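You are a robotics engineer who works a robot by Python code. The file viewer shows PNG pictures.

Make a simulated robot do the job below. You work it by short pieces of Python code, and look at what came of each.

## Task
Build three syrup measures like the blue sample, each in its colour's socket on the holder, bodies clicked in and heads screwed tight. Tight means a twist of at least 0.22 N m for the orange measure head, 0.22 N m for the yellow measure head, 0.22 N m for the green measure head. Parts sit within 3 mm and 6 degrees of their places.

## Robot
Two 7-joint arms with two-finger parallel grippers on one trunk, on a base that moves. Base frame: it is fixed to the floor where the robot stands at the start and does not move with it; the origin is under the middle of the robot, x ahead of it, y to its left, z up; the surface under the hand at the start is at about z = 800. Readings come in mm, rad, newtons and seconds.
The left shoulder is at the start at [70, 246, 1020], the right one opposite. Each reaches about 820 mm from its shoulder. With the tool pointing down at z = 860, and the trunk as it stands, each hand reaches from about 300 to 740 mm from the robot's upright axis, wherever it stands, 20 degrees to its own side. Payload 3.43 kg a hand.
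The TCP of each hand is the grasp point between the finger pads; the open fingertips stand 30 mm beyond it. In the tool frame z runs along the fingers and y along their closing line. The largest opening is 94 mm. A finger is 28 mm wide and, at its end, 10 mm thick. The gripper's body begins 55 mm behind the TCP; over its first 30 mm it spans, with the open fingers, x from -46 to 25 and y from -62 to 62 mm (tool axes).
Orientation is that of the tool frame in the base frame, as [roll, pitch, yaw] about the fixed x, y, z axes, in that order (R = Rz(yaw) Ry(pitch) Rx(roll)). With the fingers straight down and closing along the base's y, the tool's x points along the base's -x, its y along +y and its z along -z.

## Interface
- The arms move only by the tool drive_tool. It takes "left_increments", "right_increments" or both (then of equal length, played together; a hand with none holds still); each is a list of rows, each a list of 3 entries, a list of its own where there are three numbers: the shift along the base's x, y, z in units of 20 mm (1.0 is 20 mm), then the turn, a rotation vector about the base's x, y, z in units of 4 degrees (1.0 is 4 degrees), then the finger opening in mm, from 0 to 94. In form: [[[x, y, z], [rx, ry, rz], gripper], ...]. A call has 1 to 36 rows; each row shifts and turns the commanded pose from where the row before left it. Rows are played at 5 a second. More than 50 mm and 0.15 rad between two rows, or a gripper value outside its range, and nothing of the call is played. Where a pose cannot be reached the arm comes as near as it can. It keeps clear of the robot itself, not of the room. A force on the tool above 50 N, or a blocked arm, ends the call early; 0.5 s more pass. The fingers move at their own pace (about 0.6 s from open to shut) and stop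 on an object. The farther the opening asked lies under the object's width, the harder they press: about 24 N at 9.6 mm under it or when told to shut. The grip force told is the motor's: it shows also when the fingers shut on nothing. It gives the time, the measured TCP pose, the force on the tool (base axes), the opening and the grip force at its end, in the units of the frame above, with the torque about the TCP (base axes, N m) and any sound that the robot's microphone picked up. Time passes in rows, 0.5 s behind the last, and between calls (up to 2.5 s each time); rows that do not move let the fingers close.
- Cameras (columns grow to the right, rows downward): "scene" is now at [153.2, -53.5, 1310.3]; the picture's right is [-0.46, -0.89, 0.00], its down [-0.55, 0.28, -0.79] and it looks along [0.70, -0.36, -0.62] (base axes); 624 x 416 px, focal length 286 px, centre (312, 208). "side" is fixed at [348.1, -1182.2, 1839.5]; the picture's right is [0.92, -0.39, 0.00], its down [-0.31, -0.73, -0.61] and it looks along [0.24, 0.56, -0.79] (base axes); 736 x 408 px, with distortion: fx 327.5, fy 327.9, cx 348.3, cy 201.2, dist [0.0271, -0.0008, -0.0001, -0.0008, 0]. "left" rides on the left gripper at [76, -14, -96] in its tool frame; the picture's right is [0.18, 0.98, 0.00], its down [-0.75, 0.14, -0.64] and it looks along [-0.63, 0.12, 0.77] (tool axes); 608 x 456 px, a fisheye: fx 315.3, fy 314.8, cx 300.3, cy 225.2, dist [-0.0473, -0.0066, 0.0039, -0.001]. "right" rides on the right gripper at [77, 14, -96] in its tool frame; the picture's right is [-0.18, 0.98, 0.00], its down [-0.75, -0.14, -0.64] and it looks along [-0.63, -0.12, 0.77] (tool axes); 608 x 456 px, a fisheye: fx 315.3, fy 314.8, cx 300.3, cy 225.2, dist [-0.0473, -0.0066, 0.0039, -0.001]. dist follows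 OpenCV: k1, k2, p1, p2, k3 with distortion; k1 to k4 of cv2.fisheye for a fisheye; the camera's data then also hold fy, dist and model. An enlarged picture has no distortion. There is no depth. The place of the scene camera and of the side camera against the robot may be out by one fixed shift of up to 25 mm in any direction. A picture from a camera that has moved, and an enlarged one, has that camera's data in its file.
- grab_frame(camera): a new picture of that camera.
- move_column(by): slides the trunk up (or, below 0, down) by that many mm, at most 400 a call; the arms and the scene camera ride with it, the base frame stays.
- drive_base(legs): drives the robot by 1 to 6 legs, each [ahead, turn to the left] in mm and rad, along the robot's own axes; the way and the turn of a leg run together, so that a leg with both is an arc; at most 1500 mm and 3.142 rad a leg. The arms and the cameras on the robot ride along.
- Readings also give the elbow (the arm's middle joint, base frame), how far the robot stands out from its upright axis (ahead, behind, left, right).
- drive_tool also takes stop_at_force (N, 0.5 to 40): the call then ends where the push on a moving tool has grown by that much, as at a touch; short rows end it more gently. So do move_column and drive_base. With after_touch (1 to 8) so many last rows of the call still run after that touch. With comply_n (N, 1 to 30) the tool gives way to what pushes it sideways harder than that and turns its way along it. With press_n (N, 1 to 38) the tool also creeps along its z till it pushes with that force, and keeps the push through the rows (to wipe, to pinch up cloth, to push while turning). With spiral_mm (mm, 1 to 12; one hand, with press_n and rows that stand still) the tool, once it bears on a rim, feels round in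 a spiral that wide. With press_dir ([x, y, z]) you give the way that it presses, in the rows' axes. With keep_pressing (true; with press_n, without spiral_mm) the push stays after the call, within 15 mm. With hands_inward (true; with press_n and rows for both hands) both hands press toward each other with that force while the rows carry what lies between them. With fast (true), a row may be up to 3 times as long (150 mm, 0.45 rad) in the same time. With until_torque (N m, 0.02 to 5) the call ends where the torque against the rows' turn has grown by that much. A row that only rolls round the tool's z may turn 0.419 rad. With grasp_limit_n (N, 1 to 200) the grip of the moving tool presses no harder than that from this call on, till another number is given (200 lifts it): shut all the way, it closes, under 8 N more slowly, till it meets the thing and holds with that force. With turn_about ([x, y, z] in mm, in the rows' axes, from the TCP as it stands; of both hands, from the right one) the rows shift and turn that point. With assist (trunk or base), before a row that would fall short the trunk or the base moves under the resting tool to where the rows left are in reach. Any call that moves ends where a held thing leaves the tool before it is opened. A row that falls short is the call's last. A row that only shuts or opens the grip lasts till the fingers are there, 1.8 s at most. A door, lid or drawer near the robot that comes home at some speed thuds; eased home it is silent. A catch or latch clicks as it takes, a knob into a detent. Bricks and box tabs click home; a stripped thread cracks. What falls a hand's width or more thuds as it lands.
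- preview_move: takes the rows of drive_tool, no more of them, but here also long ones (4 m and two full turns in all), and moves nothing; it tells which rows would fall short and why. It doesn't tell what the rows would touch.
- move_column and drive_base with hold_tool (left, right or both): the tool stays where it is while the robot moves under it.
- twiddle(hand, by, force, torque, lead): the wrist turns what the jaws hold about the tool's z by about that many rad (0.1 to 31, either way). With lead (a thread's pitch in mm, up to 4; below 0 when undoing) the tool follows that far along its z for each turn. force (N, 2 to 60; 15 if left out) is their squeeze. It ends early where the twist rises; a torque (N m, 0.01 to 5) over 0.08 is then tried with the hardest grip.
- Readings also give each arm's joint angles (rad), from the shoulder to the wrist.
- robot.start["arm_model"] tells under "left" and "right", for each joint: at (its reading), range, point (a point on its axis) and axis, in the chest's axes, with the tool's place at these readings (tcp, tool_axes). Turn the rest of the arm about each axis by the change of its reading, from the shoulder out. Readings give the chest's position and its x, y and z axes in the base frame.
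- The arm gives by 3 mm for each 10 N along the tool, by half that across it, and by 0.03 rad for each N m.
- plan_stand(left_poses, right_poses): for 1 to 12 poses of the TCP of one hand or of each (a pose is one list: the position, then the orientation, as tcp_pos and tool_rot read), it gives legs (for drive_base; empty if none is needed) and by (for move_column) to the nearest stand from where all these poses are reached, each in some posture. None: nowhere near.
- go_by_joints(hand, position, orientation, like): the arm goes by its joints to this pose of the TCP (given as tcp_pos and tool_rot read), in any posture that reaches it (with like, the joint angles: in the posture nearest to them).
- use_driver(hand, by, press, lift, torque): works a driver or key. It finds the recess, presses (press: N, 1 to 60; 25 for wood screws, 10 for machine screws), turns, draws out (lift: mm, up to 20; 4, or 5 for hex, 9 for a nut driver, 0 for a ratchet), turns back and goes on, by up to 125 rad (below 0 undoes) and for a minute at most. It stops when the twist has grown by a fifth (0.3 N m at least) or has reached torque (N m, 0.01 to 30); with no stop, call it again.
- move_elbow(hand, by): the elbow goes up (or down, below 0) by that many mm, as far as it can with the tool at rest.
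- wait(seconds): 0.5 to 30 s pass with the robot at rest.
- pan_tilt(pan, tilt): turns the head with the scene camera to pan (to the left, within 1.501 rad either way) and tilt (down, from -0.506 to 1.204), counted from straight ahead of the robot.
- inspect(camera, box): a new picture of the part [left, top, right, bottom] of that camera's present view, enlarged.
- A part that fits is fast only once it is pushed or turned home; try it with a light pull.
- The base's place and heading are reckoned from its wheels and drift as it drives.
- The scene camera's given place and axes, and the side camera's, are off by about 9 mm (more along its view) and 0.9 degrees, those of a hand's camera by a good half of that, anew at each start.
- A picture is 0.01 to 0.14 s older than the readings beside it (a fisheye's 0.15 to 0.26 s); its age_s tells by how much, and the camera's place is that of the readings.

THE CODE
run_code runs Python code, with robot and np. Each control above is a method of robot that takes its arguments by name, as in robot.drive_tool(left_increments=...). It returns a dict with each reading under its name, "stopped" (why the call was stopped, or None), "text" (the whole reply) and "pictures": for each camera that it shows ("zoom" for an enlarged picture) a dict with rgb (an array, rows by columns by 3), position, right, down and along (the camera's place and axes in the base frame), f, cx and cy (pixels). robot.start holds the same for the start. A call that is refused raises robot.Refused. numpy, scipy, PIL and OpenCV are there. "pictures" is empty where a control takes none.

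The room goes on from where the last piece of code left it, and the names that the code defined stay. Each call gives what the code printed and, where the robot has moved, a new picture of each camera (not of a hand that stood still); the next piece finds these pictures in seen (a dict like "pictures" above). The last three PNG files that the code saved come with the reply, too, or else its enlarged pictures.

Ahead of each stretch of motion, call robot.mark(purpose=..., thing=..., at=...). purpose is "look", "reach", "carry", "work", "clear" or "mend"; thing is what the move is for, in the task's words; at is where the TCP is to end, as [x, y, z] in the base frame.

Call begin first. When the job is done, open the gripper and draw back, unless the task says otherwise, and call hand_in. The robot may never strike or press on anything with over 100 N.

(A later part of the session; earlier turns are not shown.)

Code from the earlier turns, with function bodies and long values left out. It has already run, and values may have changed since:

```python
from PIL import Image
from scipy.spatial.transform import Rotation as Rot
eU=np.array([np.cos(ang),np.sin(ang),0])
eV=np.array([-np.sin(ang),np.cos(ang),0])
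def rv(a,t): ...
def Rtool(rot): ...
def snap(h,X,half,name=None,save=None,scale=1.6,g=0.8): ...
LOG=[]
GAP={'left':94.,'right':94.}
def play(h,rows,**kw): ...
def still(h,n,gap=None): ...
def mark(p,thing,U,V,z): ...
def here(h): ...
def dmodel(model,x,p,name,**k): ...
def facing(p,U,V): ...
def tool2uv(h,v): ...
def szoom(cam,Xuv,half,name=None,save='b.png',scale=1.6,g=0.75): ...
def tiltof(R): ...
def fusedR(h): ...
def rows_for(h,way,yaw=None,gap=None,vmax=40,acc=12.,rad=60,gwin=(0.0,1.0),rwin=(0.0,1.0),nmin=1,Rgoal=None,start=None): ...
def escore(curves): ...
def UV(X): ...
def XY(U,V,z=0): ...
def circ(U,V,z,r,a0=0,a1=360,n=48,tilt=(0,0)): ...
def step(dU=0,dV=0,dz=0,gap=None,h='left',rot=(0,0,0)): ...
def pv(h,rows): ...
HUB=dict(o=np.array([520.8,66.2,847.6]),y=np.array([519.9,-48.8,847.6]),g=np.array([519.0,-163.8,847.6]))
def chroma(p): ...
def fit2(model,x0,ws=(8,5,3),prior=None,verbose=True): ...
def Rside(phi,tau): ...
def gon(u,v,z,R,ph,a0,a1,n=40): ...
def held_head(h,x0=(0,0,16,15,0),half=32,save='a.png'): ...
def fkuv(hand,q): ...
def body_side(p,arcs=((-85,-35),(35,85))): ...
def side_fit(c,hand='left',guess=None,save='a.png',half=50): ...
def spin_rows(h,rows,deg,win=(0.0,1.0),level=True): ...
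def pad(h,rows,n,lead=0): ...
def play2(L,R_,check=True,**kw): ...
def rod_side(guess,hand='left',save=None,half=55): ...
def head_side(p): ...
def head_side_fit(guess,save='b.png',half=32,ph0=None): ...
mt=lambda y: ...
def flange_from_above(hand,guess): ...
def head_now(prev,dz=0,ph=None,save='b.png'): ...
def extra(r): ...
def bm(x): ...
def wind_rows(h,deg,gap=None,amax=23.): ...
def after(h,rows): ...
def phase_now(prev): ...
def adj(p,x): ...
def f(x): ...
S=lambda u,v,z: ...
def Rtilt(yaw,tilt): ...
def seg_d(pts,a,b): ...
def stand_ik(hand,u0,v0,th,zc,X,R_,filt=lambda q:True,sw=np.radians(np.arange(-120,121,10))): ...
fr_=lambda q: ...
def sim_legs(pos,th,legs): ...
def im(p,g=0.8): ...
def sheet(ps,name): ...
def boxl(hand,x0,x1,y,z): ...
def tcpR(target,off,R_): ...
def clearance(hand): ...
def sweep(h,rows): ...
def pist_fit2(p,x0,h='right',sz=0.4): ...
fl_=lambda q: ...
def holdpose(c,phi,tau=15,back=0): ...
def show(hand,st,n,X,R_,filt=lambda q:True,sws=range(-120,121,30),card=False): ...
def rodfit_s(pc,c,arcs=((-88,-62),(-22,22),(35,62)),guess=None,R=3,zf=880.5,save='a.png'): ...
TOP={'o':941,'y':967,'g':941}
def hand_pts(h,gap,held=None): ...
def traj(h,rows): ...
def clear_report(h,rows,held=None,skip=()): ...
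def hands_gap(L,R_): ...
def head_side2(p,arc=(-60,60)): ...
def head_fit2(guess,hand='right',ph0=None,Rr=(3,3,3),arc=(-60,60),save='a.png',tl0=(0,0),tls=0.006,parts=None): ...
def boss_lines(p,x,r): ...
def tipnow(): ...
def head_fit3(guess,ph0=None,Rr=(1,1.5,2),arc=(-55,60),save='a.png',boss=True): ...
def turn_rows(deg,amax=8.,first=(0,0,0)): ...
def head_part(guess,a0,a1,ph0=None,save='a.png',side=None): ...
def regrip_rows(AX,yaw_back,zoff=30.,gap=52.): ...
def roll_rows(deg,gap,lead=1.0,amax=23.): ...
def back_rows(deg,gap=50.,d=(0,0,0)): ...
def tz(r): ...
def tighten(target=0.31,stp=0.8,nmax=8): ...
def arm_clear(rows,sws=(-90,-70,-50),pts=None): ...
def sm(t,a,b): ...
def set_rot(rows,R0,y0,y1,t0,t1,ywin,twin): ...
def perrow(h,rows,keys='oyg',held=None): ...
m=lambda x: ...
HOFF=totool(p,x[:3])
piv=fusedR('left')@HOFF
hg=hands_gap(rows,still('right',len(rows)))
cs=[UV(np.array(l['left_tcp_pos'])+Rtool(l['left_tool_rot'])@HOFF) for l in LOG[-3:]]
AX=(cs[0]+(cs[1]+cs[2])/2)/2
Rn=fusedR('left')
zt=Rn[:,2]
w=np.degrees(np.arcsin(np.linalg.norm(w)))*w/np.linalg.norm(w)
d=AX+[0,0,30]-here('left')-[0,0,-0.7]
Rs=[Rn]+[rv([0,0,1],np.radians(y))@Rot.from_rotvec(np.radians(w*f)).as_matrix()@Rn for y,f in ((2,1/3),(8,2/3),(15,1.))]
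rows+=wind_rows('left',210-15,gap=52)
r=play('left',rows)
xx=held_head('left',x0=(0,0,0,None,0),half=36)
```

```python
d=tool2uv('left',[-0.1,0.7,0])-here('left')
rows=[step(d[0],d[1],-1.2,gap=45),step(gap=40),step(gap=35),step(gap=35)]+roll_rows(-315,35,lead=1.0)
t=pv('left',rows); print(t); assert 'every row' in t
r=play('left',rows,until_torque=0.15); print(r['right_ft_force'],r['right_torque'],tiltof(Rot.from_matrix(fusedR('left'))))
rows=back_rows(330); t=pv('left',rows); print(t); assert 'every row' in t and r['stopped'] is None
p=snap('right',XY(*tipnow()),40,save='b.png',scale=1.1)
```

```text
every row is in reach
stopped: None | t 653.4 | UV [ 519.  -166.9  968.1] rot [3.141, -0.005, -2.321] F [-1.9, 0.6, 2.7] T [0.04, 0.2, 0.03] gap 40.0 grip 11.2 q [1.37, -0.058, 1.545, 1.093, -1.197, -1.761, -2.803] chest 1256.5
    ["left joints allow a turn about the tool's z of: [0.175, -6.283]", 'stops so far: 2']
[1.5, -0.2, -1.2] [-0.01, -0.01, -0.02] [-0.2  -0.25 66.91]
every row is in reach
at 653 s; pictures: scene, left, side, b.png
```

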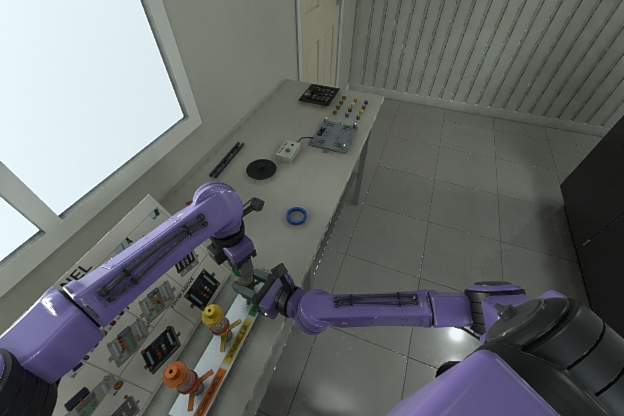

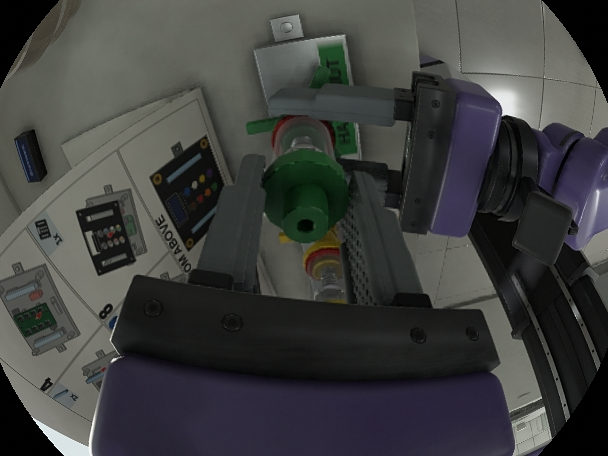

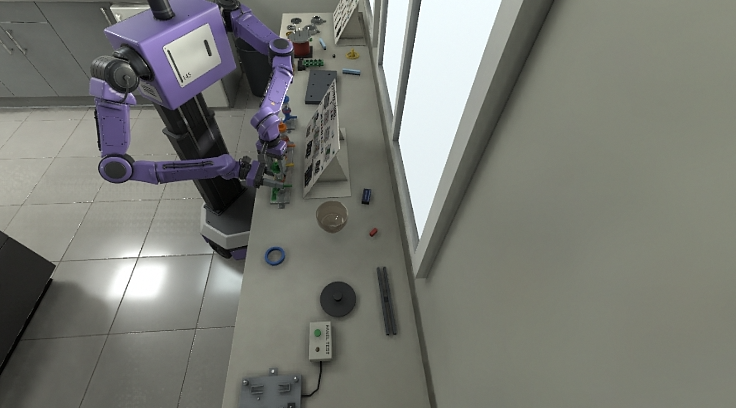

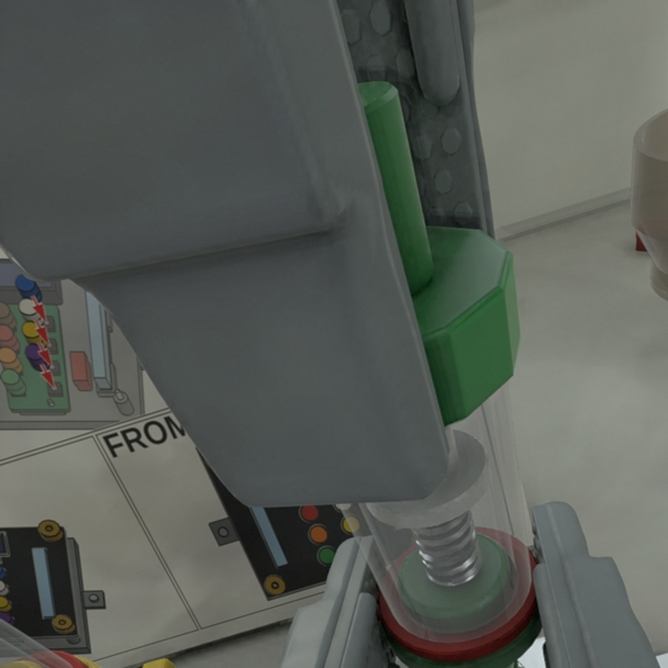

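```python
r=play('left',back_rows(330,d=(-0.4,0,0.3)))
xx=held_head('left',x0=(0,0,0.5,15,0),half=36,save=None)
xh=head_fit3(tipnow()+[-0.9,0,-1.6],save='b.png',arc=(-25,60))
print(pv('left',[step(gap=35)]+roll_rows(-330,35)))
```

```text
stopped: None | t 657.8 | UV [ 519.81 -167.67  966.9 ] rot [3.141, -0.001, -2.841] F [-0.6, 0.0, -0.6] T [0.03, -0.02, 0.03] gap 50.3 grip 0.2 q [1.883, -0.302, 0.737, 1.086, -0.424, -1.171, 2.571] chest 1257.7
    ["left joints allow a turn about the tool's z of: [5.934, -0.524]", 'stops so far: 2']
fit [ 0.09  0.2   0.51 14.66 -0.  ] med res 0.32
fit [ 517.82 -167.19  938.83   23.18   -0.01   -0.01] med res 0.28
head-tip [-1.44  0.23 -1.43] phase 23.2 tilt deg [-0.62 -0.54]
every row is in reach
at 658 s; pictures: scene, left, side, b.png
```

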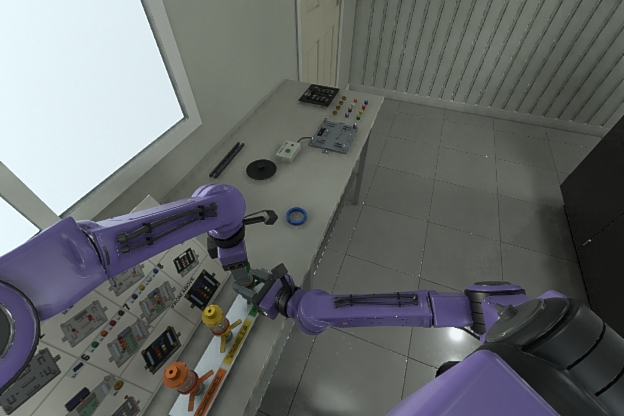

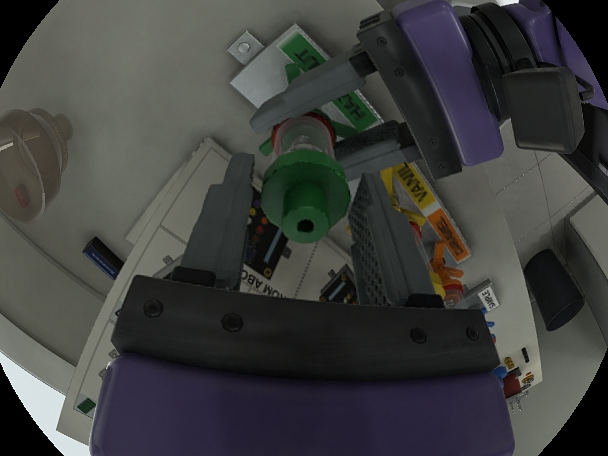

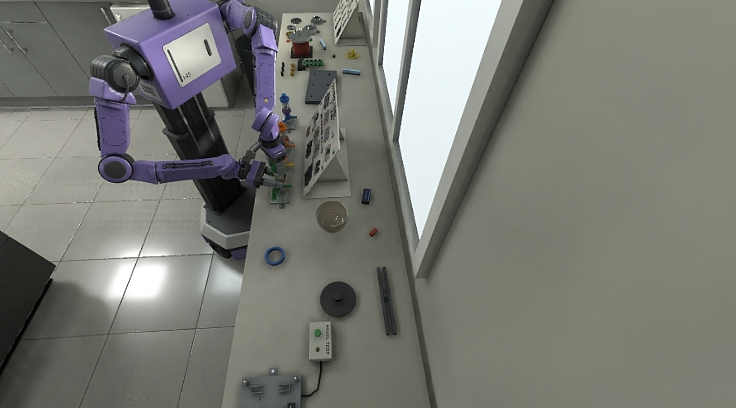

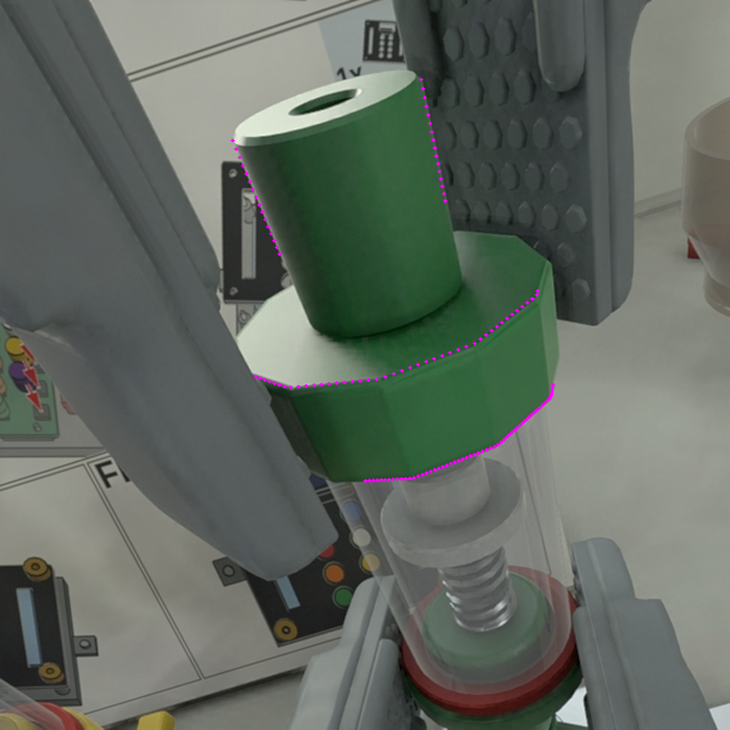

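```python
rows=[step(gap=43),step(gap=38),step(gap=35)]+roll_rows(-330,35)
r=play('left',rows,until_torque=0.15); print(r['right_ft_force'],r['right_torque'],tiltof(Rot.from_matrix(fusedR('left')))); assert r['stopped'] is None
r=play('left',back_rows(330))
xx=held_head('left',x0=(0,0,0.5,15,0),half=36,save=None)
xh=head_fit3(tipnow()+[-1.1,0,-2.4],save='b.png',arc=(-25,60))
assert abs(xx[3]-15)<3 and np.hypot(xx[0],xx[1])<1.5
rows=[step(gap=43),step(gap=38),step(gap=36)]+roll_rows(-330,36)
r=play('left',rows,until_torque=0.15); print(r['right_ft_force'],r['right_torque'],tiltof(Rot.from_matrix(fusedR('left'))))
```

```text
stopped: None | t 662.5 | UV [ 518.41 -167.33  966.6 ] rot [3.141, -0.002, -2.317] F [-0.2, 2.5, 1.2] T [-0.03, 0.15, 0.03] gap 40.2 grip 11.0 q [1.363, -0.061, 1.548, 1.086, -1.203, -1.765, -2.798] chest 1257.4
    ["left joints allow a turn about the tool's z of: [0.175, -6.283]", 'stops so far: 2']
[-0.6, -0.1, 0.4] [0.11, -0.1, -0.1] [-0.13 -0.07 67.21]
stopped: None | t 666.9 | UV [ 519.19 -167.15  965.7 ] rot [3.14, -0.007, -2.842] F [-0.1, 0.5, 0.1] T [0.0, -0.02, 0.02] gap 50.1 grip 0.0 q [1.869, -0.288, 0.759, 1.086, -0.456, -1.18, 2.585] chest 1257.7
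    ["left joints allow a turn about the tool's z of: [5.934, -0.524]", 'stops so far: 2']
fit [-0.86  0.1  -0.22 14.64 -0.  ] med res 0.35
fit [ 517.75 -167.26  937.87   23.01   -0.01   -0.01] med res 0.25
head-tip [-1.45  0.11 -2.39] phase 23.0 tilt deg [-0.54 -0.44]
stopped: None | t 671.5 | UV [ 519.88 -167.    964.7 ] rot [3.137, -0.008, -2.317] F [-2.9, 0.4, 0.4] T [0.0, 0.18, 0.07] gap 40.3 grip 9.9 q [1.361, -0.058, 1.548, 1.086, -1.203, -1.754, -2.808] chest 1256.0
    ["left joints allow a turn about the tool's z of: [0.175, -6.283]", 'stops so far: 2']
[1.9, -0.2, 0.1] [-0.02, 0.03, 0.0] [-0.49 -0.32 67.14]
at 672 s; pictures: scene, left, side, b.png
```

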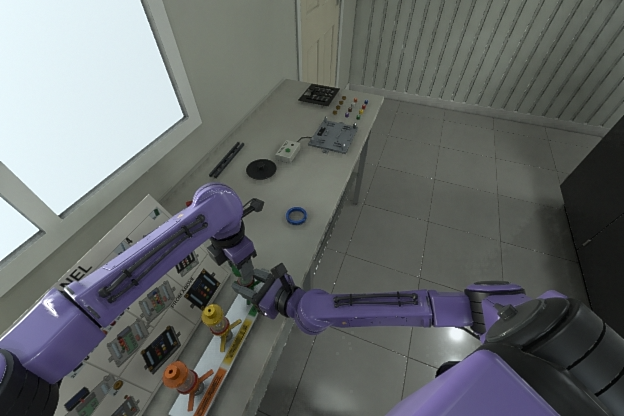

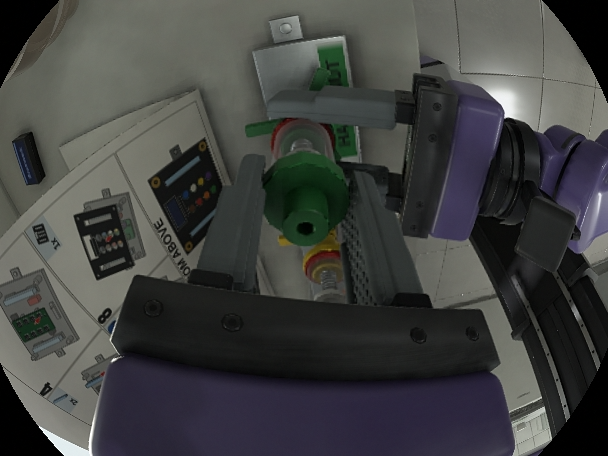

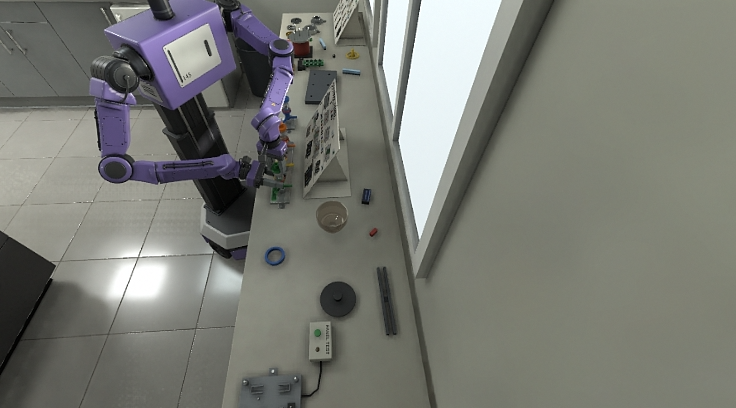

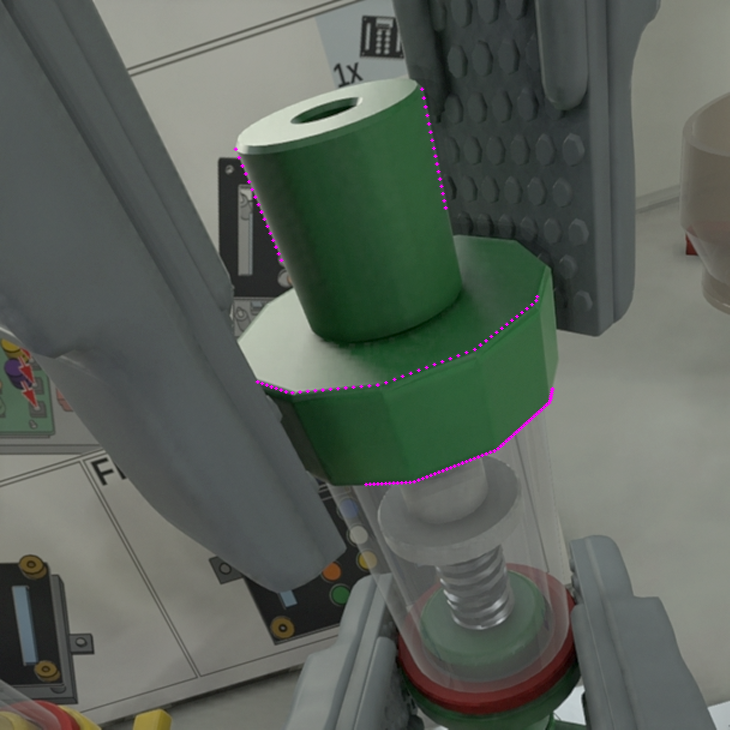

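```python
r=play('left',back_rows(330,d=(-0.7,0,0)))
xx=held_head('left',x0=(0,0,0.5,15,0),half=36,save=None)
xh=head_fit3(tipnow()+[-1.1,0,-3.3],save='b.png',arc=(-25,60))
assert abs(xx[3]-15)<3 and np.hypot(xx[0],xx[1])<1.5
sp=[8]+[15]*11+[13,11,9]+[7]*17; print(sum(sp),len(sp))
rows=[step(gap=43),step(gap=37),step(gap=31)]+[step(0,0,-a/360,gap=31,rot=(0,0,-a)) for a in sp]
t=pv('left',rows); assert 'every row' in t,t
r=play('left',rows,until_torque=0.19); tz(r); print(tiltof(Rot.from_matrix(fusedR('left'))))
```

```text
stopped: None | t 676.3 | UV [ 517.74 -167.25  964.5 ] rot [-3.142, -0.003, -2.835] F [-0.2, -0.1, -0.4] T [0.04, 0.02, 0.0] gap 50.3 grip 0.2 q [1.869, -0.291, 0.759, 1.084, -0.456, -1.182, 2.59] chest 1256.3
    ["left joints allow a turn about the tool's z of: [5.934, -0.524]", 'stops so far: 2']
fit [-1.21 -0.18  0.1  13.87 -0.  ] med res 0.32
fit [ 517.73 -167.26  937.01   23.25   -0.01   -0.01] med res 0.23
head-tip [-1.41  0.1  -3.27] phase 23.2 tilt deg [-0.5  -0.51]
325 32
stopped: stopped in row 30 (left hand): the torque grew by the amount asked; the commanded pose is now the measured one | t 683.3 | UV [ 518.22 -167.39  964.  ] rot [-3.139, -0.001, -1.502] F [-0.3, 0.6, -0.5] T [0.06, -0.02, -0.2] gap 40.2 grip 23.2 q [1.431, -0.07, 1.447, 1.086, -1.134, -1.686, -2.009] chest 1254.2
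    ["left joints allow a turn about the tool's z of: [1.047, -5.411]", 'stops so far: 2', 'stopped in row 30 (left hand): the torque grew by the amount asked; the commanded pose is now the measured one']
Tz left -0.20 right 0.23 q7 -2.009 F [-0.3, 0.6, -0.5] [-0.2, 0.4, -1.5]
[  0.18  -0.04 113.81]
at 683 s; pictures: scene, left, side, b.png
```

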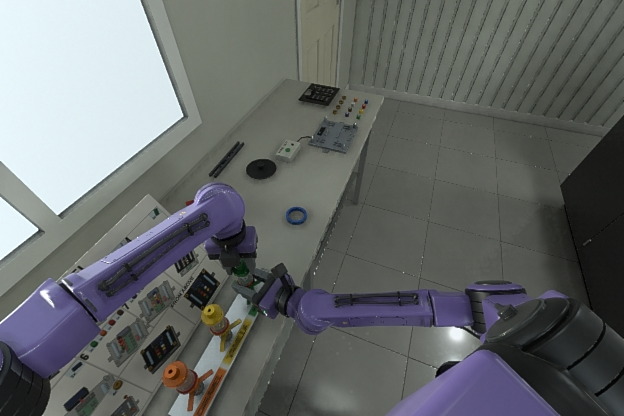

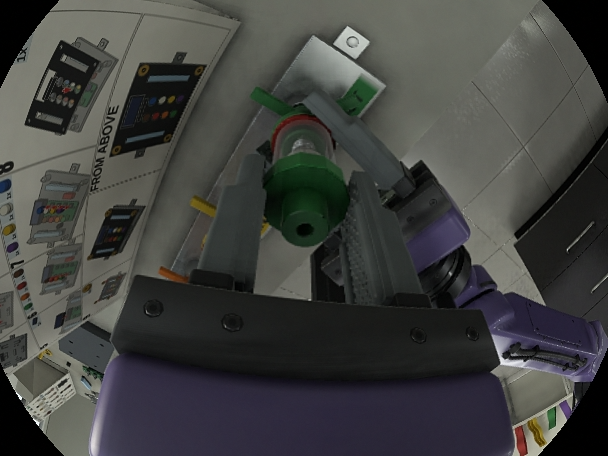

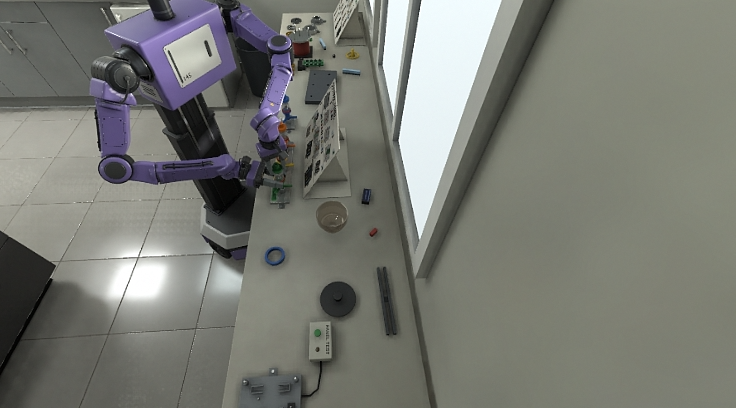

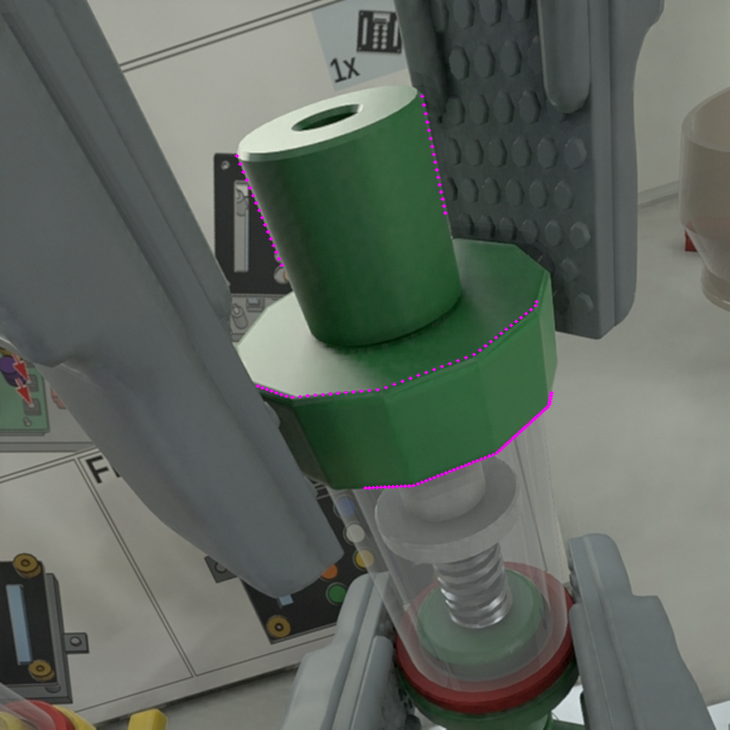

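```python
r=play('left',[step(rot=(0,0,-1.5))]*6+still('left',1)); tz(r)
```

```text
stopped: None | t 684.9 | UV [ 518.25 -167.49  964.  ] rot [-3.138, -0.003, -1.642] F [-0.7, 0.8, 0.6] T [0.02, -0.01, 0.23] gap 40.2 grip 23.3 q [1.428, -0.07, 1.452, 1.082, -1.136, -1.689, -2.149] chest 1254.2
    ["left joints allow a turn about the tool's z of: [0.873, -5.585]", 'stops so far: 2']
Tz left 0.23 right -0.25 q7 -2.149 F [-0.7, 0.8, 0.6] [0.9, 1.4, 0.5]
at 685 s; pictures: scene, left, side
```

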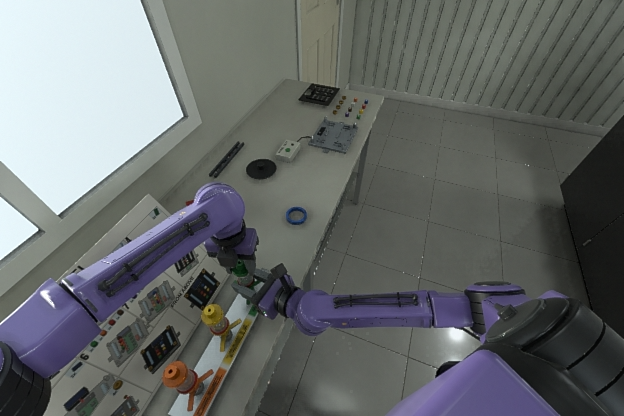

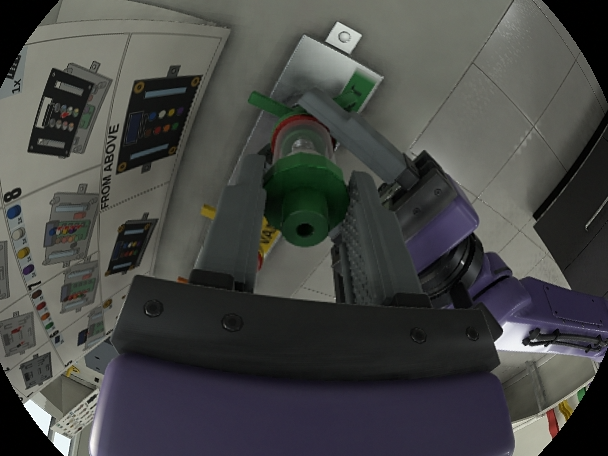

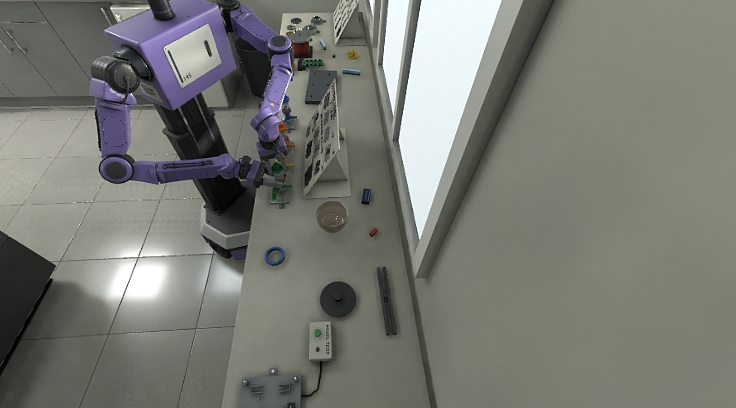

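```python
r=play('left',[step(rot=(0,0,-1.7))]*6+still('left',1)); tz(r)
p=snap('right',XY(*(tipnow()-[0,0,55])),70,save='b.png',scale=1.3)
```

```text
stopped: None | t 686.4 | UV [ 518.63 -167.35  965.  ] rot [-3.141, -0.001, -1.814] F [-0.5, 0.2, 1.2] T [-0.01, 0.01, 0.36] gap 40.2 grip 23.8 q [1.405, -0.068, 1.485, 1.082, -1.161, -1.714, -2.313] chest 1254.6
    ["left joints allow a turn about the tool's z of: [0.698, -5.76]", 'stops so far: 2']
Tz left 0.36 right -0.37 q7 -2.313 F [-0.5, 0.2, 1.2] [0.9, 0.7, -0.3]
at 686 s; pictures: scene, left, side, b.png
```

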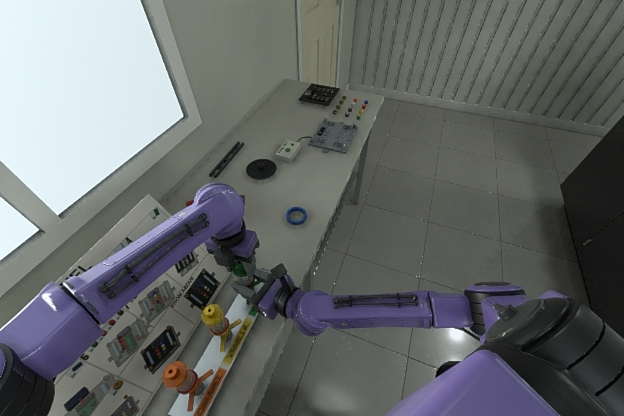

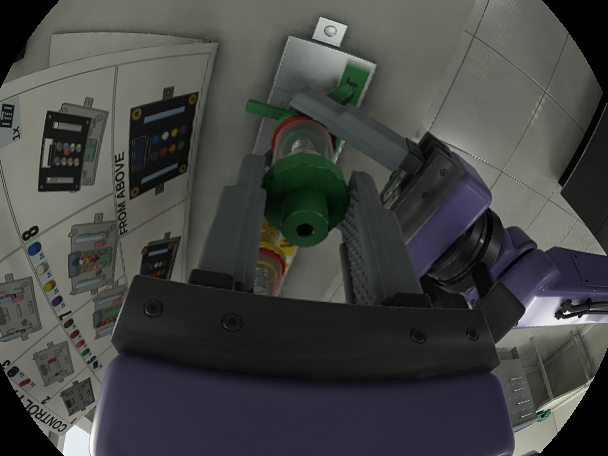

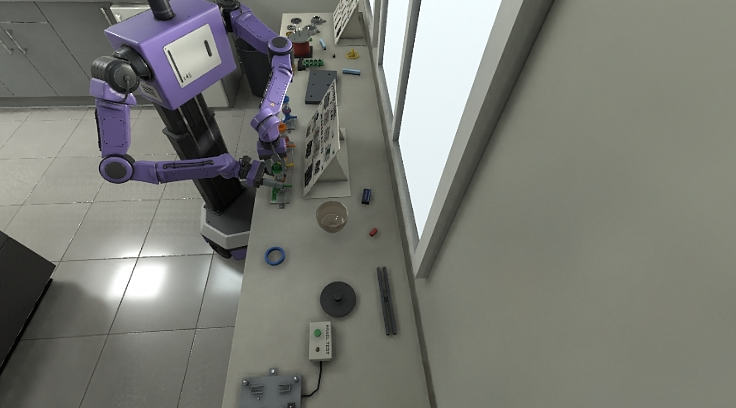

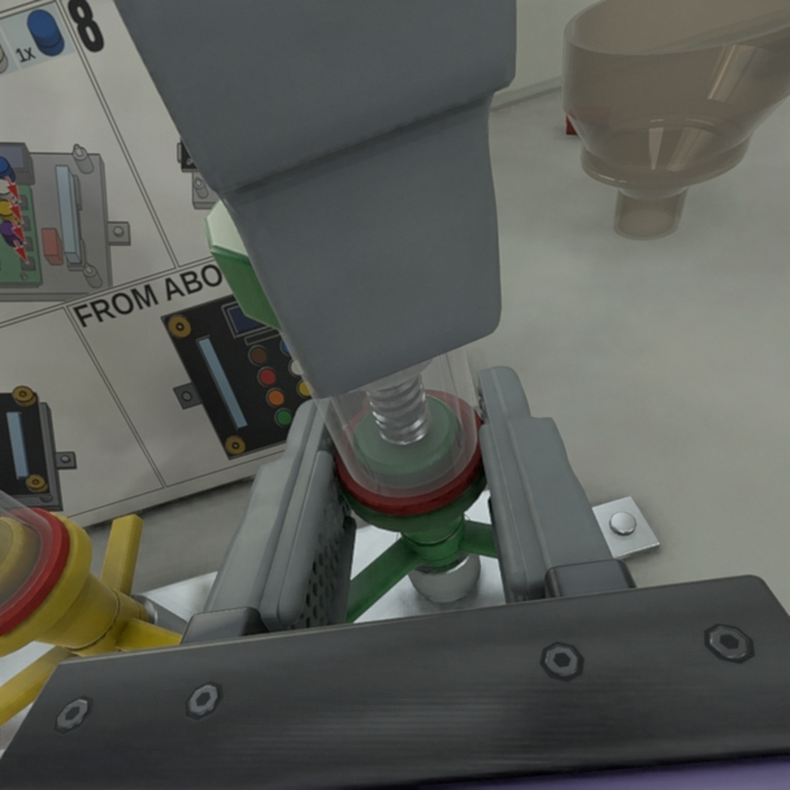

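```python
TOP['g']=967
T0=here('left'); P0=here('right'); zr=fusedR('right')[:,2]; zu=np.array([zr@eU,zr@eV,zr[2]])
GAP0=dict(GAP)
preL=[step(gap=44,rot=(0,0,0.8)),step(gap=58)]; GAP['left']=58.
endL=(455,-20,1110)
L=preL+rows_for('left',[(T0[0],T0[1],1050),endL],gap=70,vmax=30,acc=7,rad=50,nmin=12)
preR=[step(gap=33,h='right'),step(gap=48,h='right'),step(gap=62,h='right')]; GAP['right']=62.
endR=(375,-105,925)
Rr=preR+rows_for('right',[tuple(P0-zu*80),endR],gap=70,vmax=22,acc=6,rad=40,nmin=11,Rgoal=Rside(8,15),rwin=(0.45,1.0))
GAP.update(GAP0); n=max(len(L),len(Rr)); L=pad('left',L,n); Rr=pad('right',Rr,n)
print(n,perrow('left',L),perrow('right',Rr),hands_gap(L,Rr),clear_report('right',Rr),robot.preview_move(left_increments=L,right_increments=Rr)['text'])
```

```text
15 {'o': [173, 173, 174, 178, 186, 195, 188, 175, 158, 143, 131, 124, 122, 122, 122], 'y': [75, 75, 78, 82, 83, 83, 83, 80, 78, 83, 93, 101, 107, 111, 112], 'g': [0, 7, 7, 8, 8, 24, 47, 64, 77, 94, 115, 134, 149, 158, 162]} {'o': [131, 131, 131, 132, 134, 135, 136, 137, 135, 134, 133, 135, 137, 138, 138], 'y': [38, 33, 27, 27, 27, 30, 33, 39, 47, 58, 71, 83, 90, 93, 93], 'g': [0, 2, 9, 9, 9, 9, 17, 29, 40, 52, 65, 74, 80, 83, 83]} 20 ({'o': 131, 'y': 27, 'g': 0, 'sample': 299, 'table': 52, 'card': 82, 'frame': 413}, 'wrist-shoulder', 319, 423) every row is in reach
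at 686 s; pictures: scene, side
```

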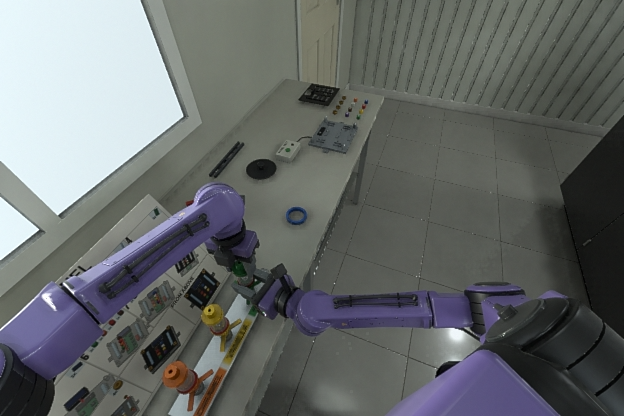

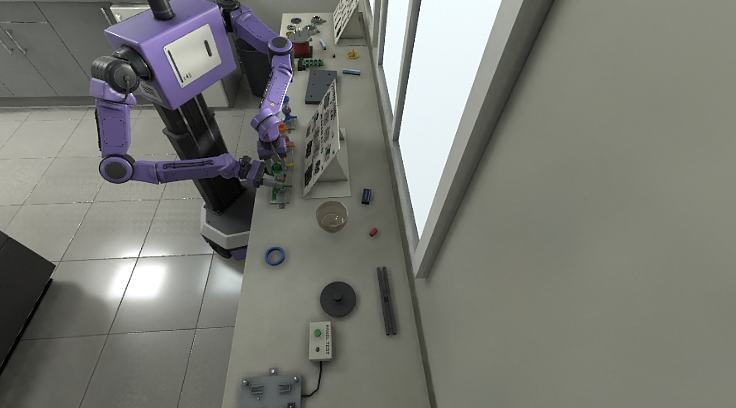

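```python
mark('clear','green syrup measure',*endL)
r=play2(L,Rr)
ps=[snap('right',XY(*np.r_[HUB[k][:2],900]),80,name='fin_'+k) for k in 'oyg']; sheet(ps,'a.png')
ps=snap('right',XY(523,261,900),80,name='fin_s',save='b.png',scale=1.2)
```

```text
stopped: None | t 690.4 | UV [ 455.35  -19.99 1108.7 ] rot [-3.139, -0.005, -1.814] F [1.1, -0.6, 0.4] T [-0.01, 0.0, 0.03] gap 69.4 grip 0.0 q [1.751, 0.375, 1.548, 1.957, -0.808, -1.876, -1.826] chest 1250.9
stopped: None | t 690.4 | UV [ 375.69 -104.27  926.9 ] rot [3.135, -1.306, -0.192] F [-0.6, 0.1, -0.4] T [0.02, 0.03, -0.02] gap 70.5 grip 0.0 q [-0.087, 1.227, 2.197, 2.286, -1.459, 0.419, 1.911] chest 1250.9
["left joints allow a turn about the tool's z of: [1.745, -5.934]", "right joints allow a turn about the tool's z of: [1.222, -4.887]", 'stops so far: 2']
[(608, 608, 3), (608, 608, 3), (608, 608, 3)]
at 690 s; pictures: scene, right, left, side, a.png, b.png
```

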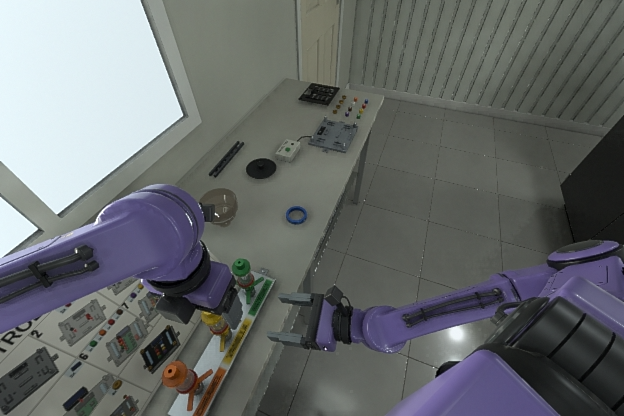

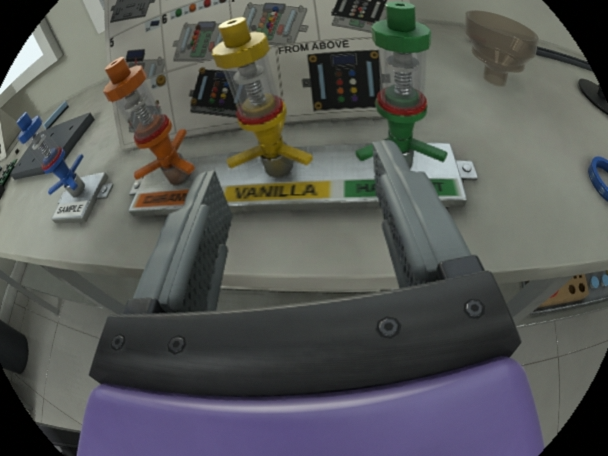

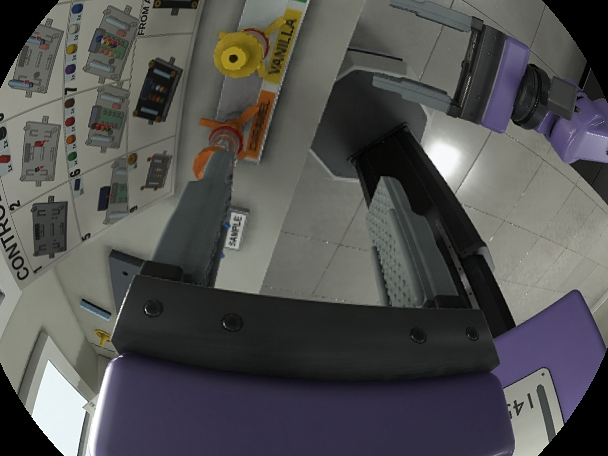

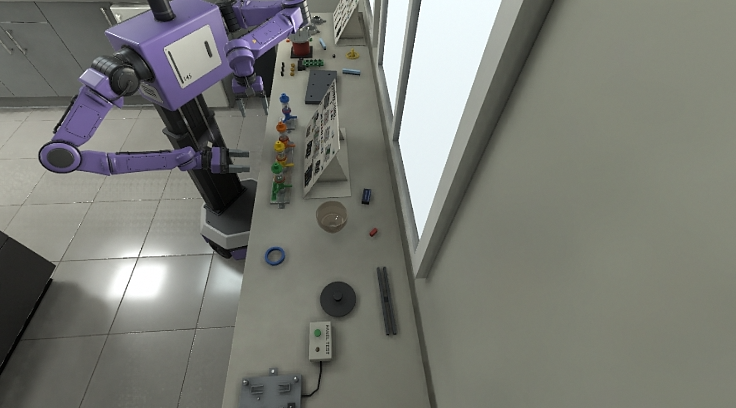

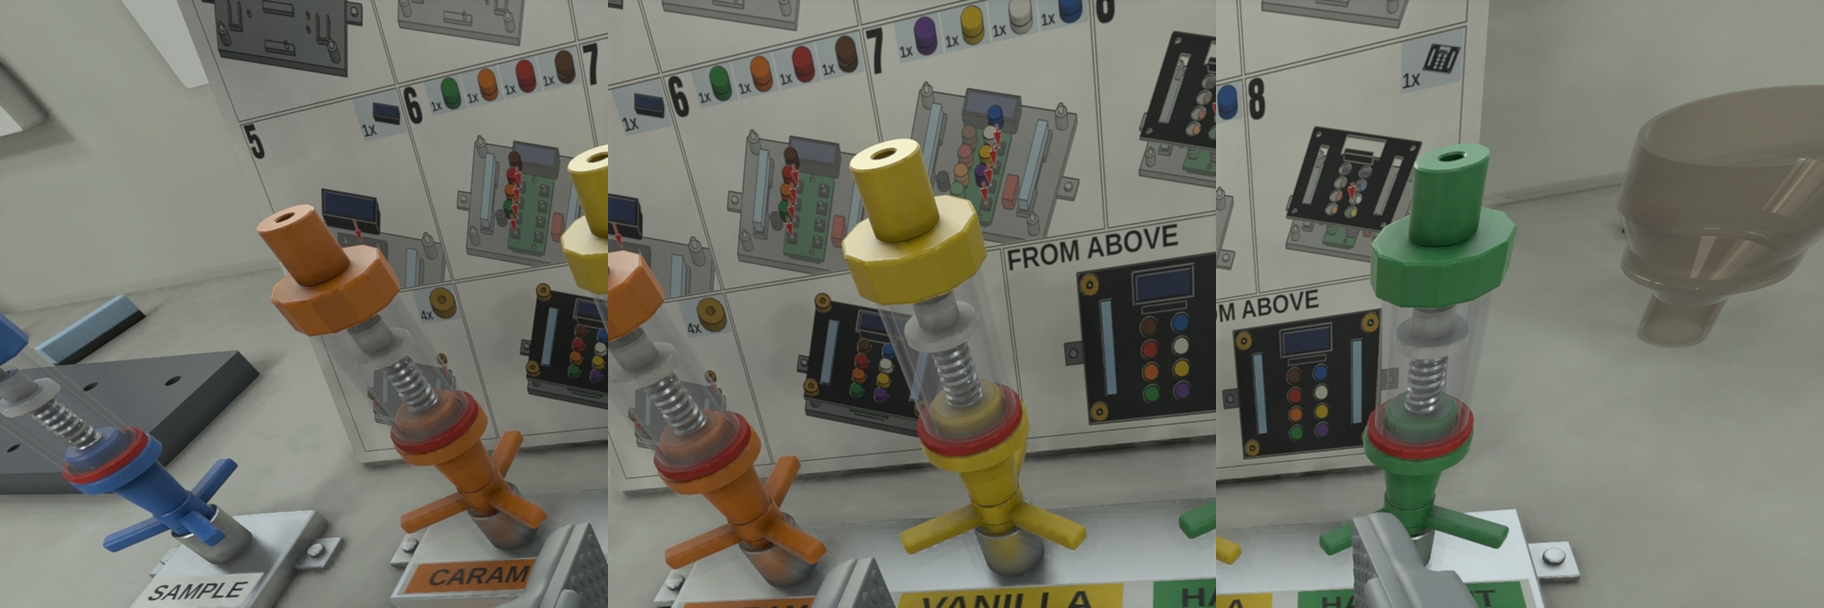

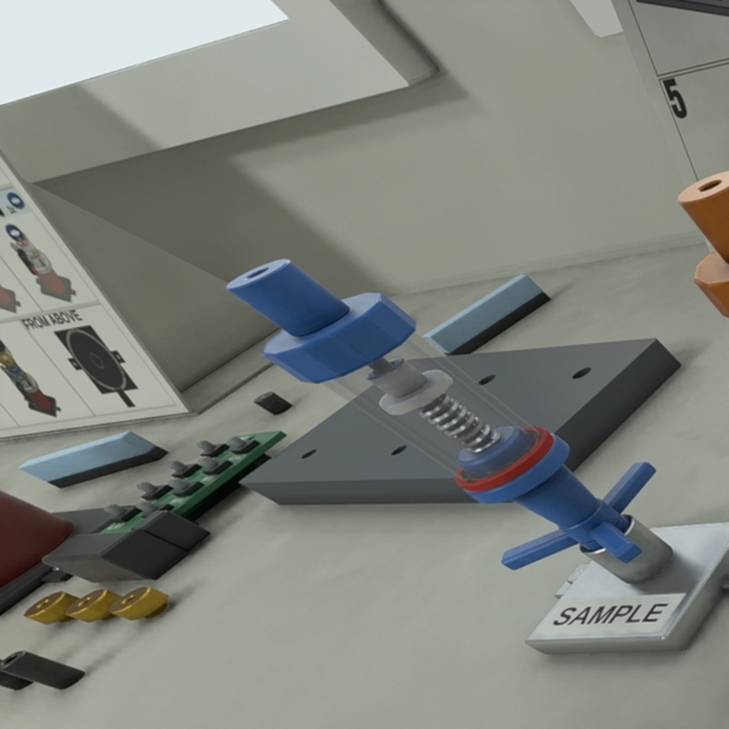

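```python
def whole(c,name):
    p=chroma(snap('right',XY(c[0],c[1],915),58))
    def m(x):
        u,v,zf,dh,ph=x; a=facing(p,u,v); z0=zf+dh
        return [(p,circ(u,v,zf-5.57,20.87,a-85,a-45,16)),(p,circ(u,v,zf-5.57,20.87,a+45,a+85,16)),(p,gon(u,v,z0+0.3,20.9,ph,a-75,a+75,60)),(p,gon(u,v,z0+11.7,20.9,ph,a+100,a+140,14)),(p,gon(u,v,z0+11.7,20.9,ph,a-140,a-100,14)),(p,circ(u,v,z0+29.9,9.6,a+100,a+260,24))]
    best=(-1,None)
    for ph in np.arange(0,30,5.):
        for du in np.arange(-6,6.1,1.5):
            for dv in np.arange(-6,6.1,1.):
                for dz in (-3,-2,-1,0,1,2,3):
                    x=np.array([c[0]+du,c[1]+dv,881+dz,55,ph]); s=escore(m(x))
                    if s>best[0]: best=(s,x)
    x=fit2(m,best[1],ws=(6,4,2.5)); a=dmodel(m,x,p,None,scale=1.0); print(name,x); return a
ims=[whole(HUB[k],k) for k in 'oyg']+[whole((523,261),'sample')]
H=max(a.shape[0] for a in ims); Image.fromarray(np.hstack([np.pad(a,((0,H-a.shape[0]),(0,0),(0,0))) for a in ims])).save('a.png')
p=szoom('side',(520,40,880),260,save='b.png',scale=1.7)
```

```text
fit [522.48  64.63 881.43  54.36  14.81] med res 0.24
o [522.48  64.63 881.43  54.36  14.81]
fit [521.18 -50.68 881.71  54.51   6.  ] med res 0.22
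y [521.18 -50.68 881.71  54.51   6.  ]
fit [ 519.83 -166.21  882.46   54.16   23.01] med res 0.31
g [ 519.83 -166.21  882.46   54.16   23.01]
fit [523.71 258.53 880.67  54.61   0.16] med res 0.23
sample [523.71 258.53 880.67  54.61   0.16]
at 690 s; pictures: b.png
```

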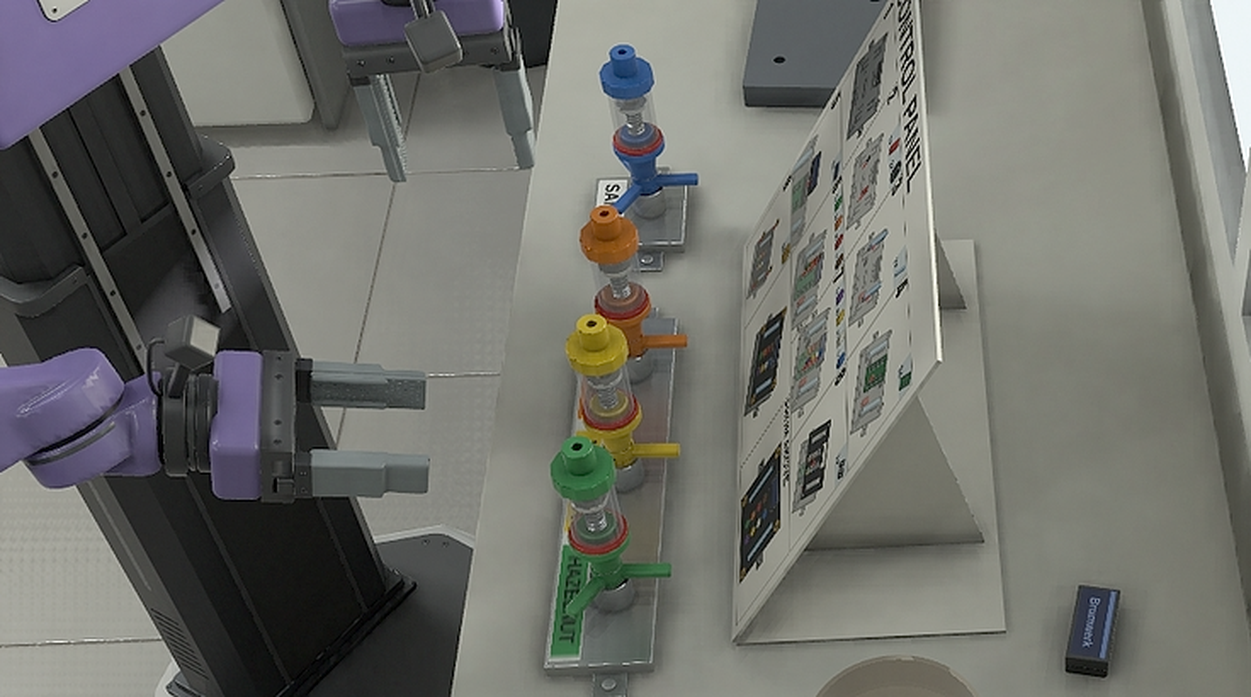

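Request:
hand_in()

```text
Handed in.
```

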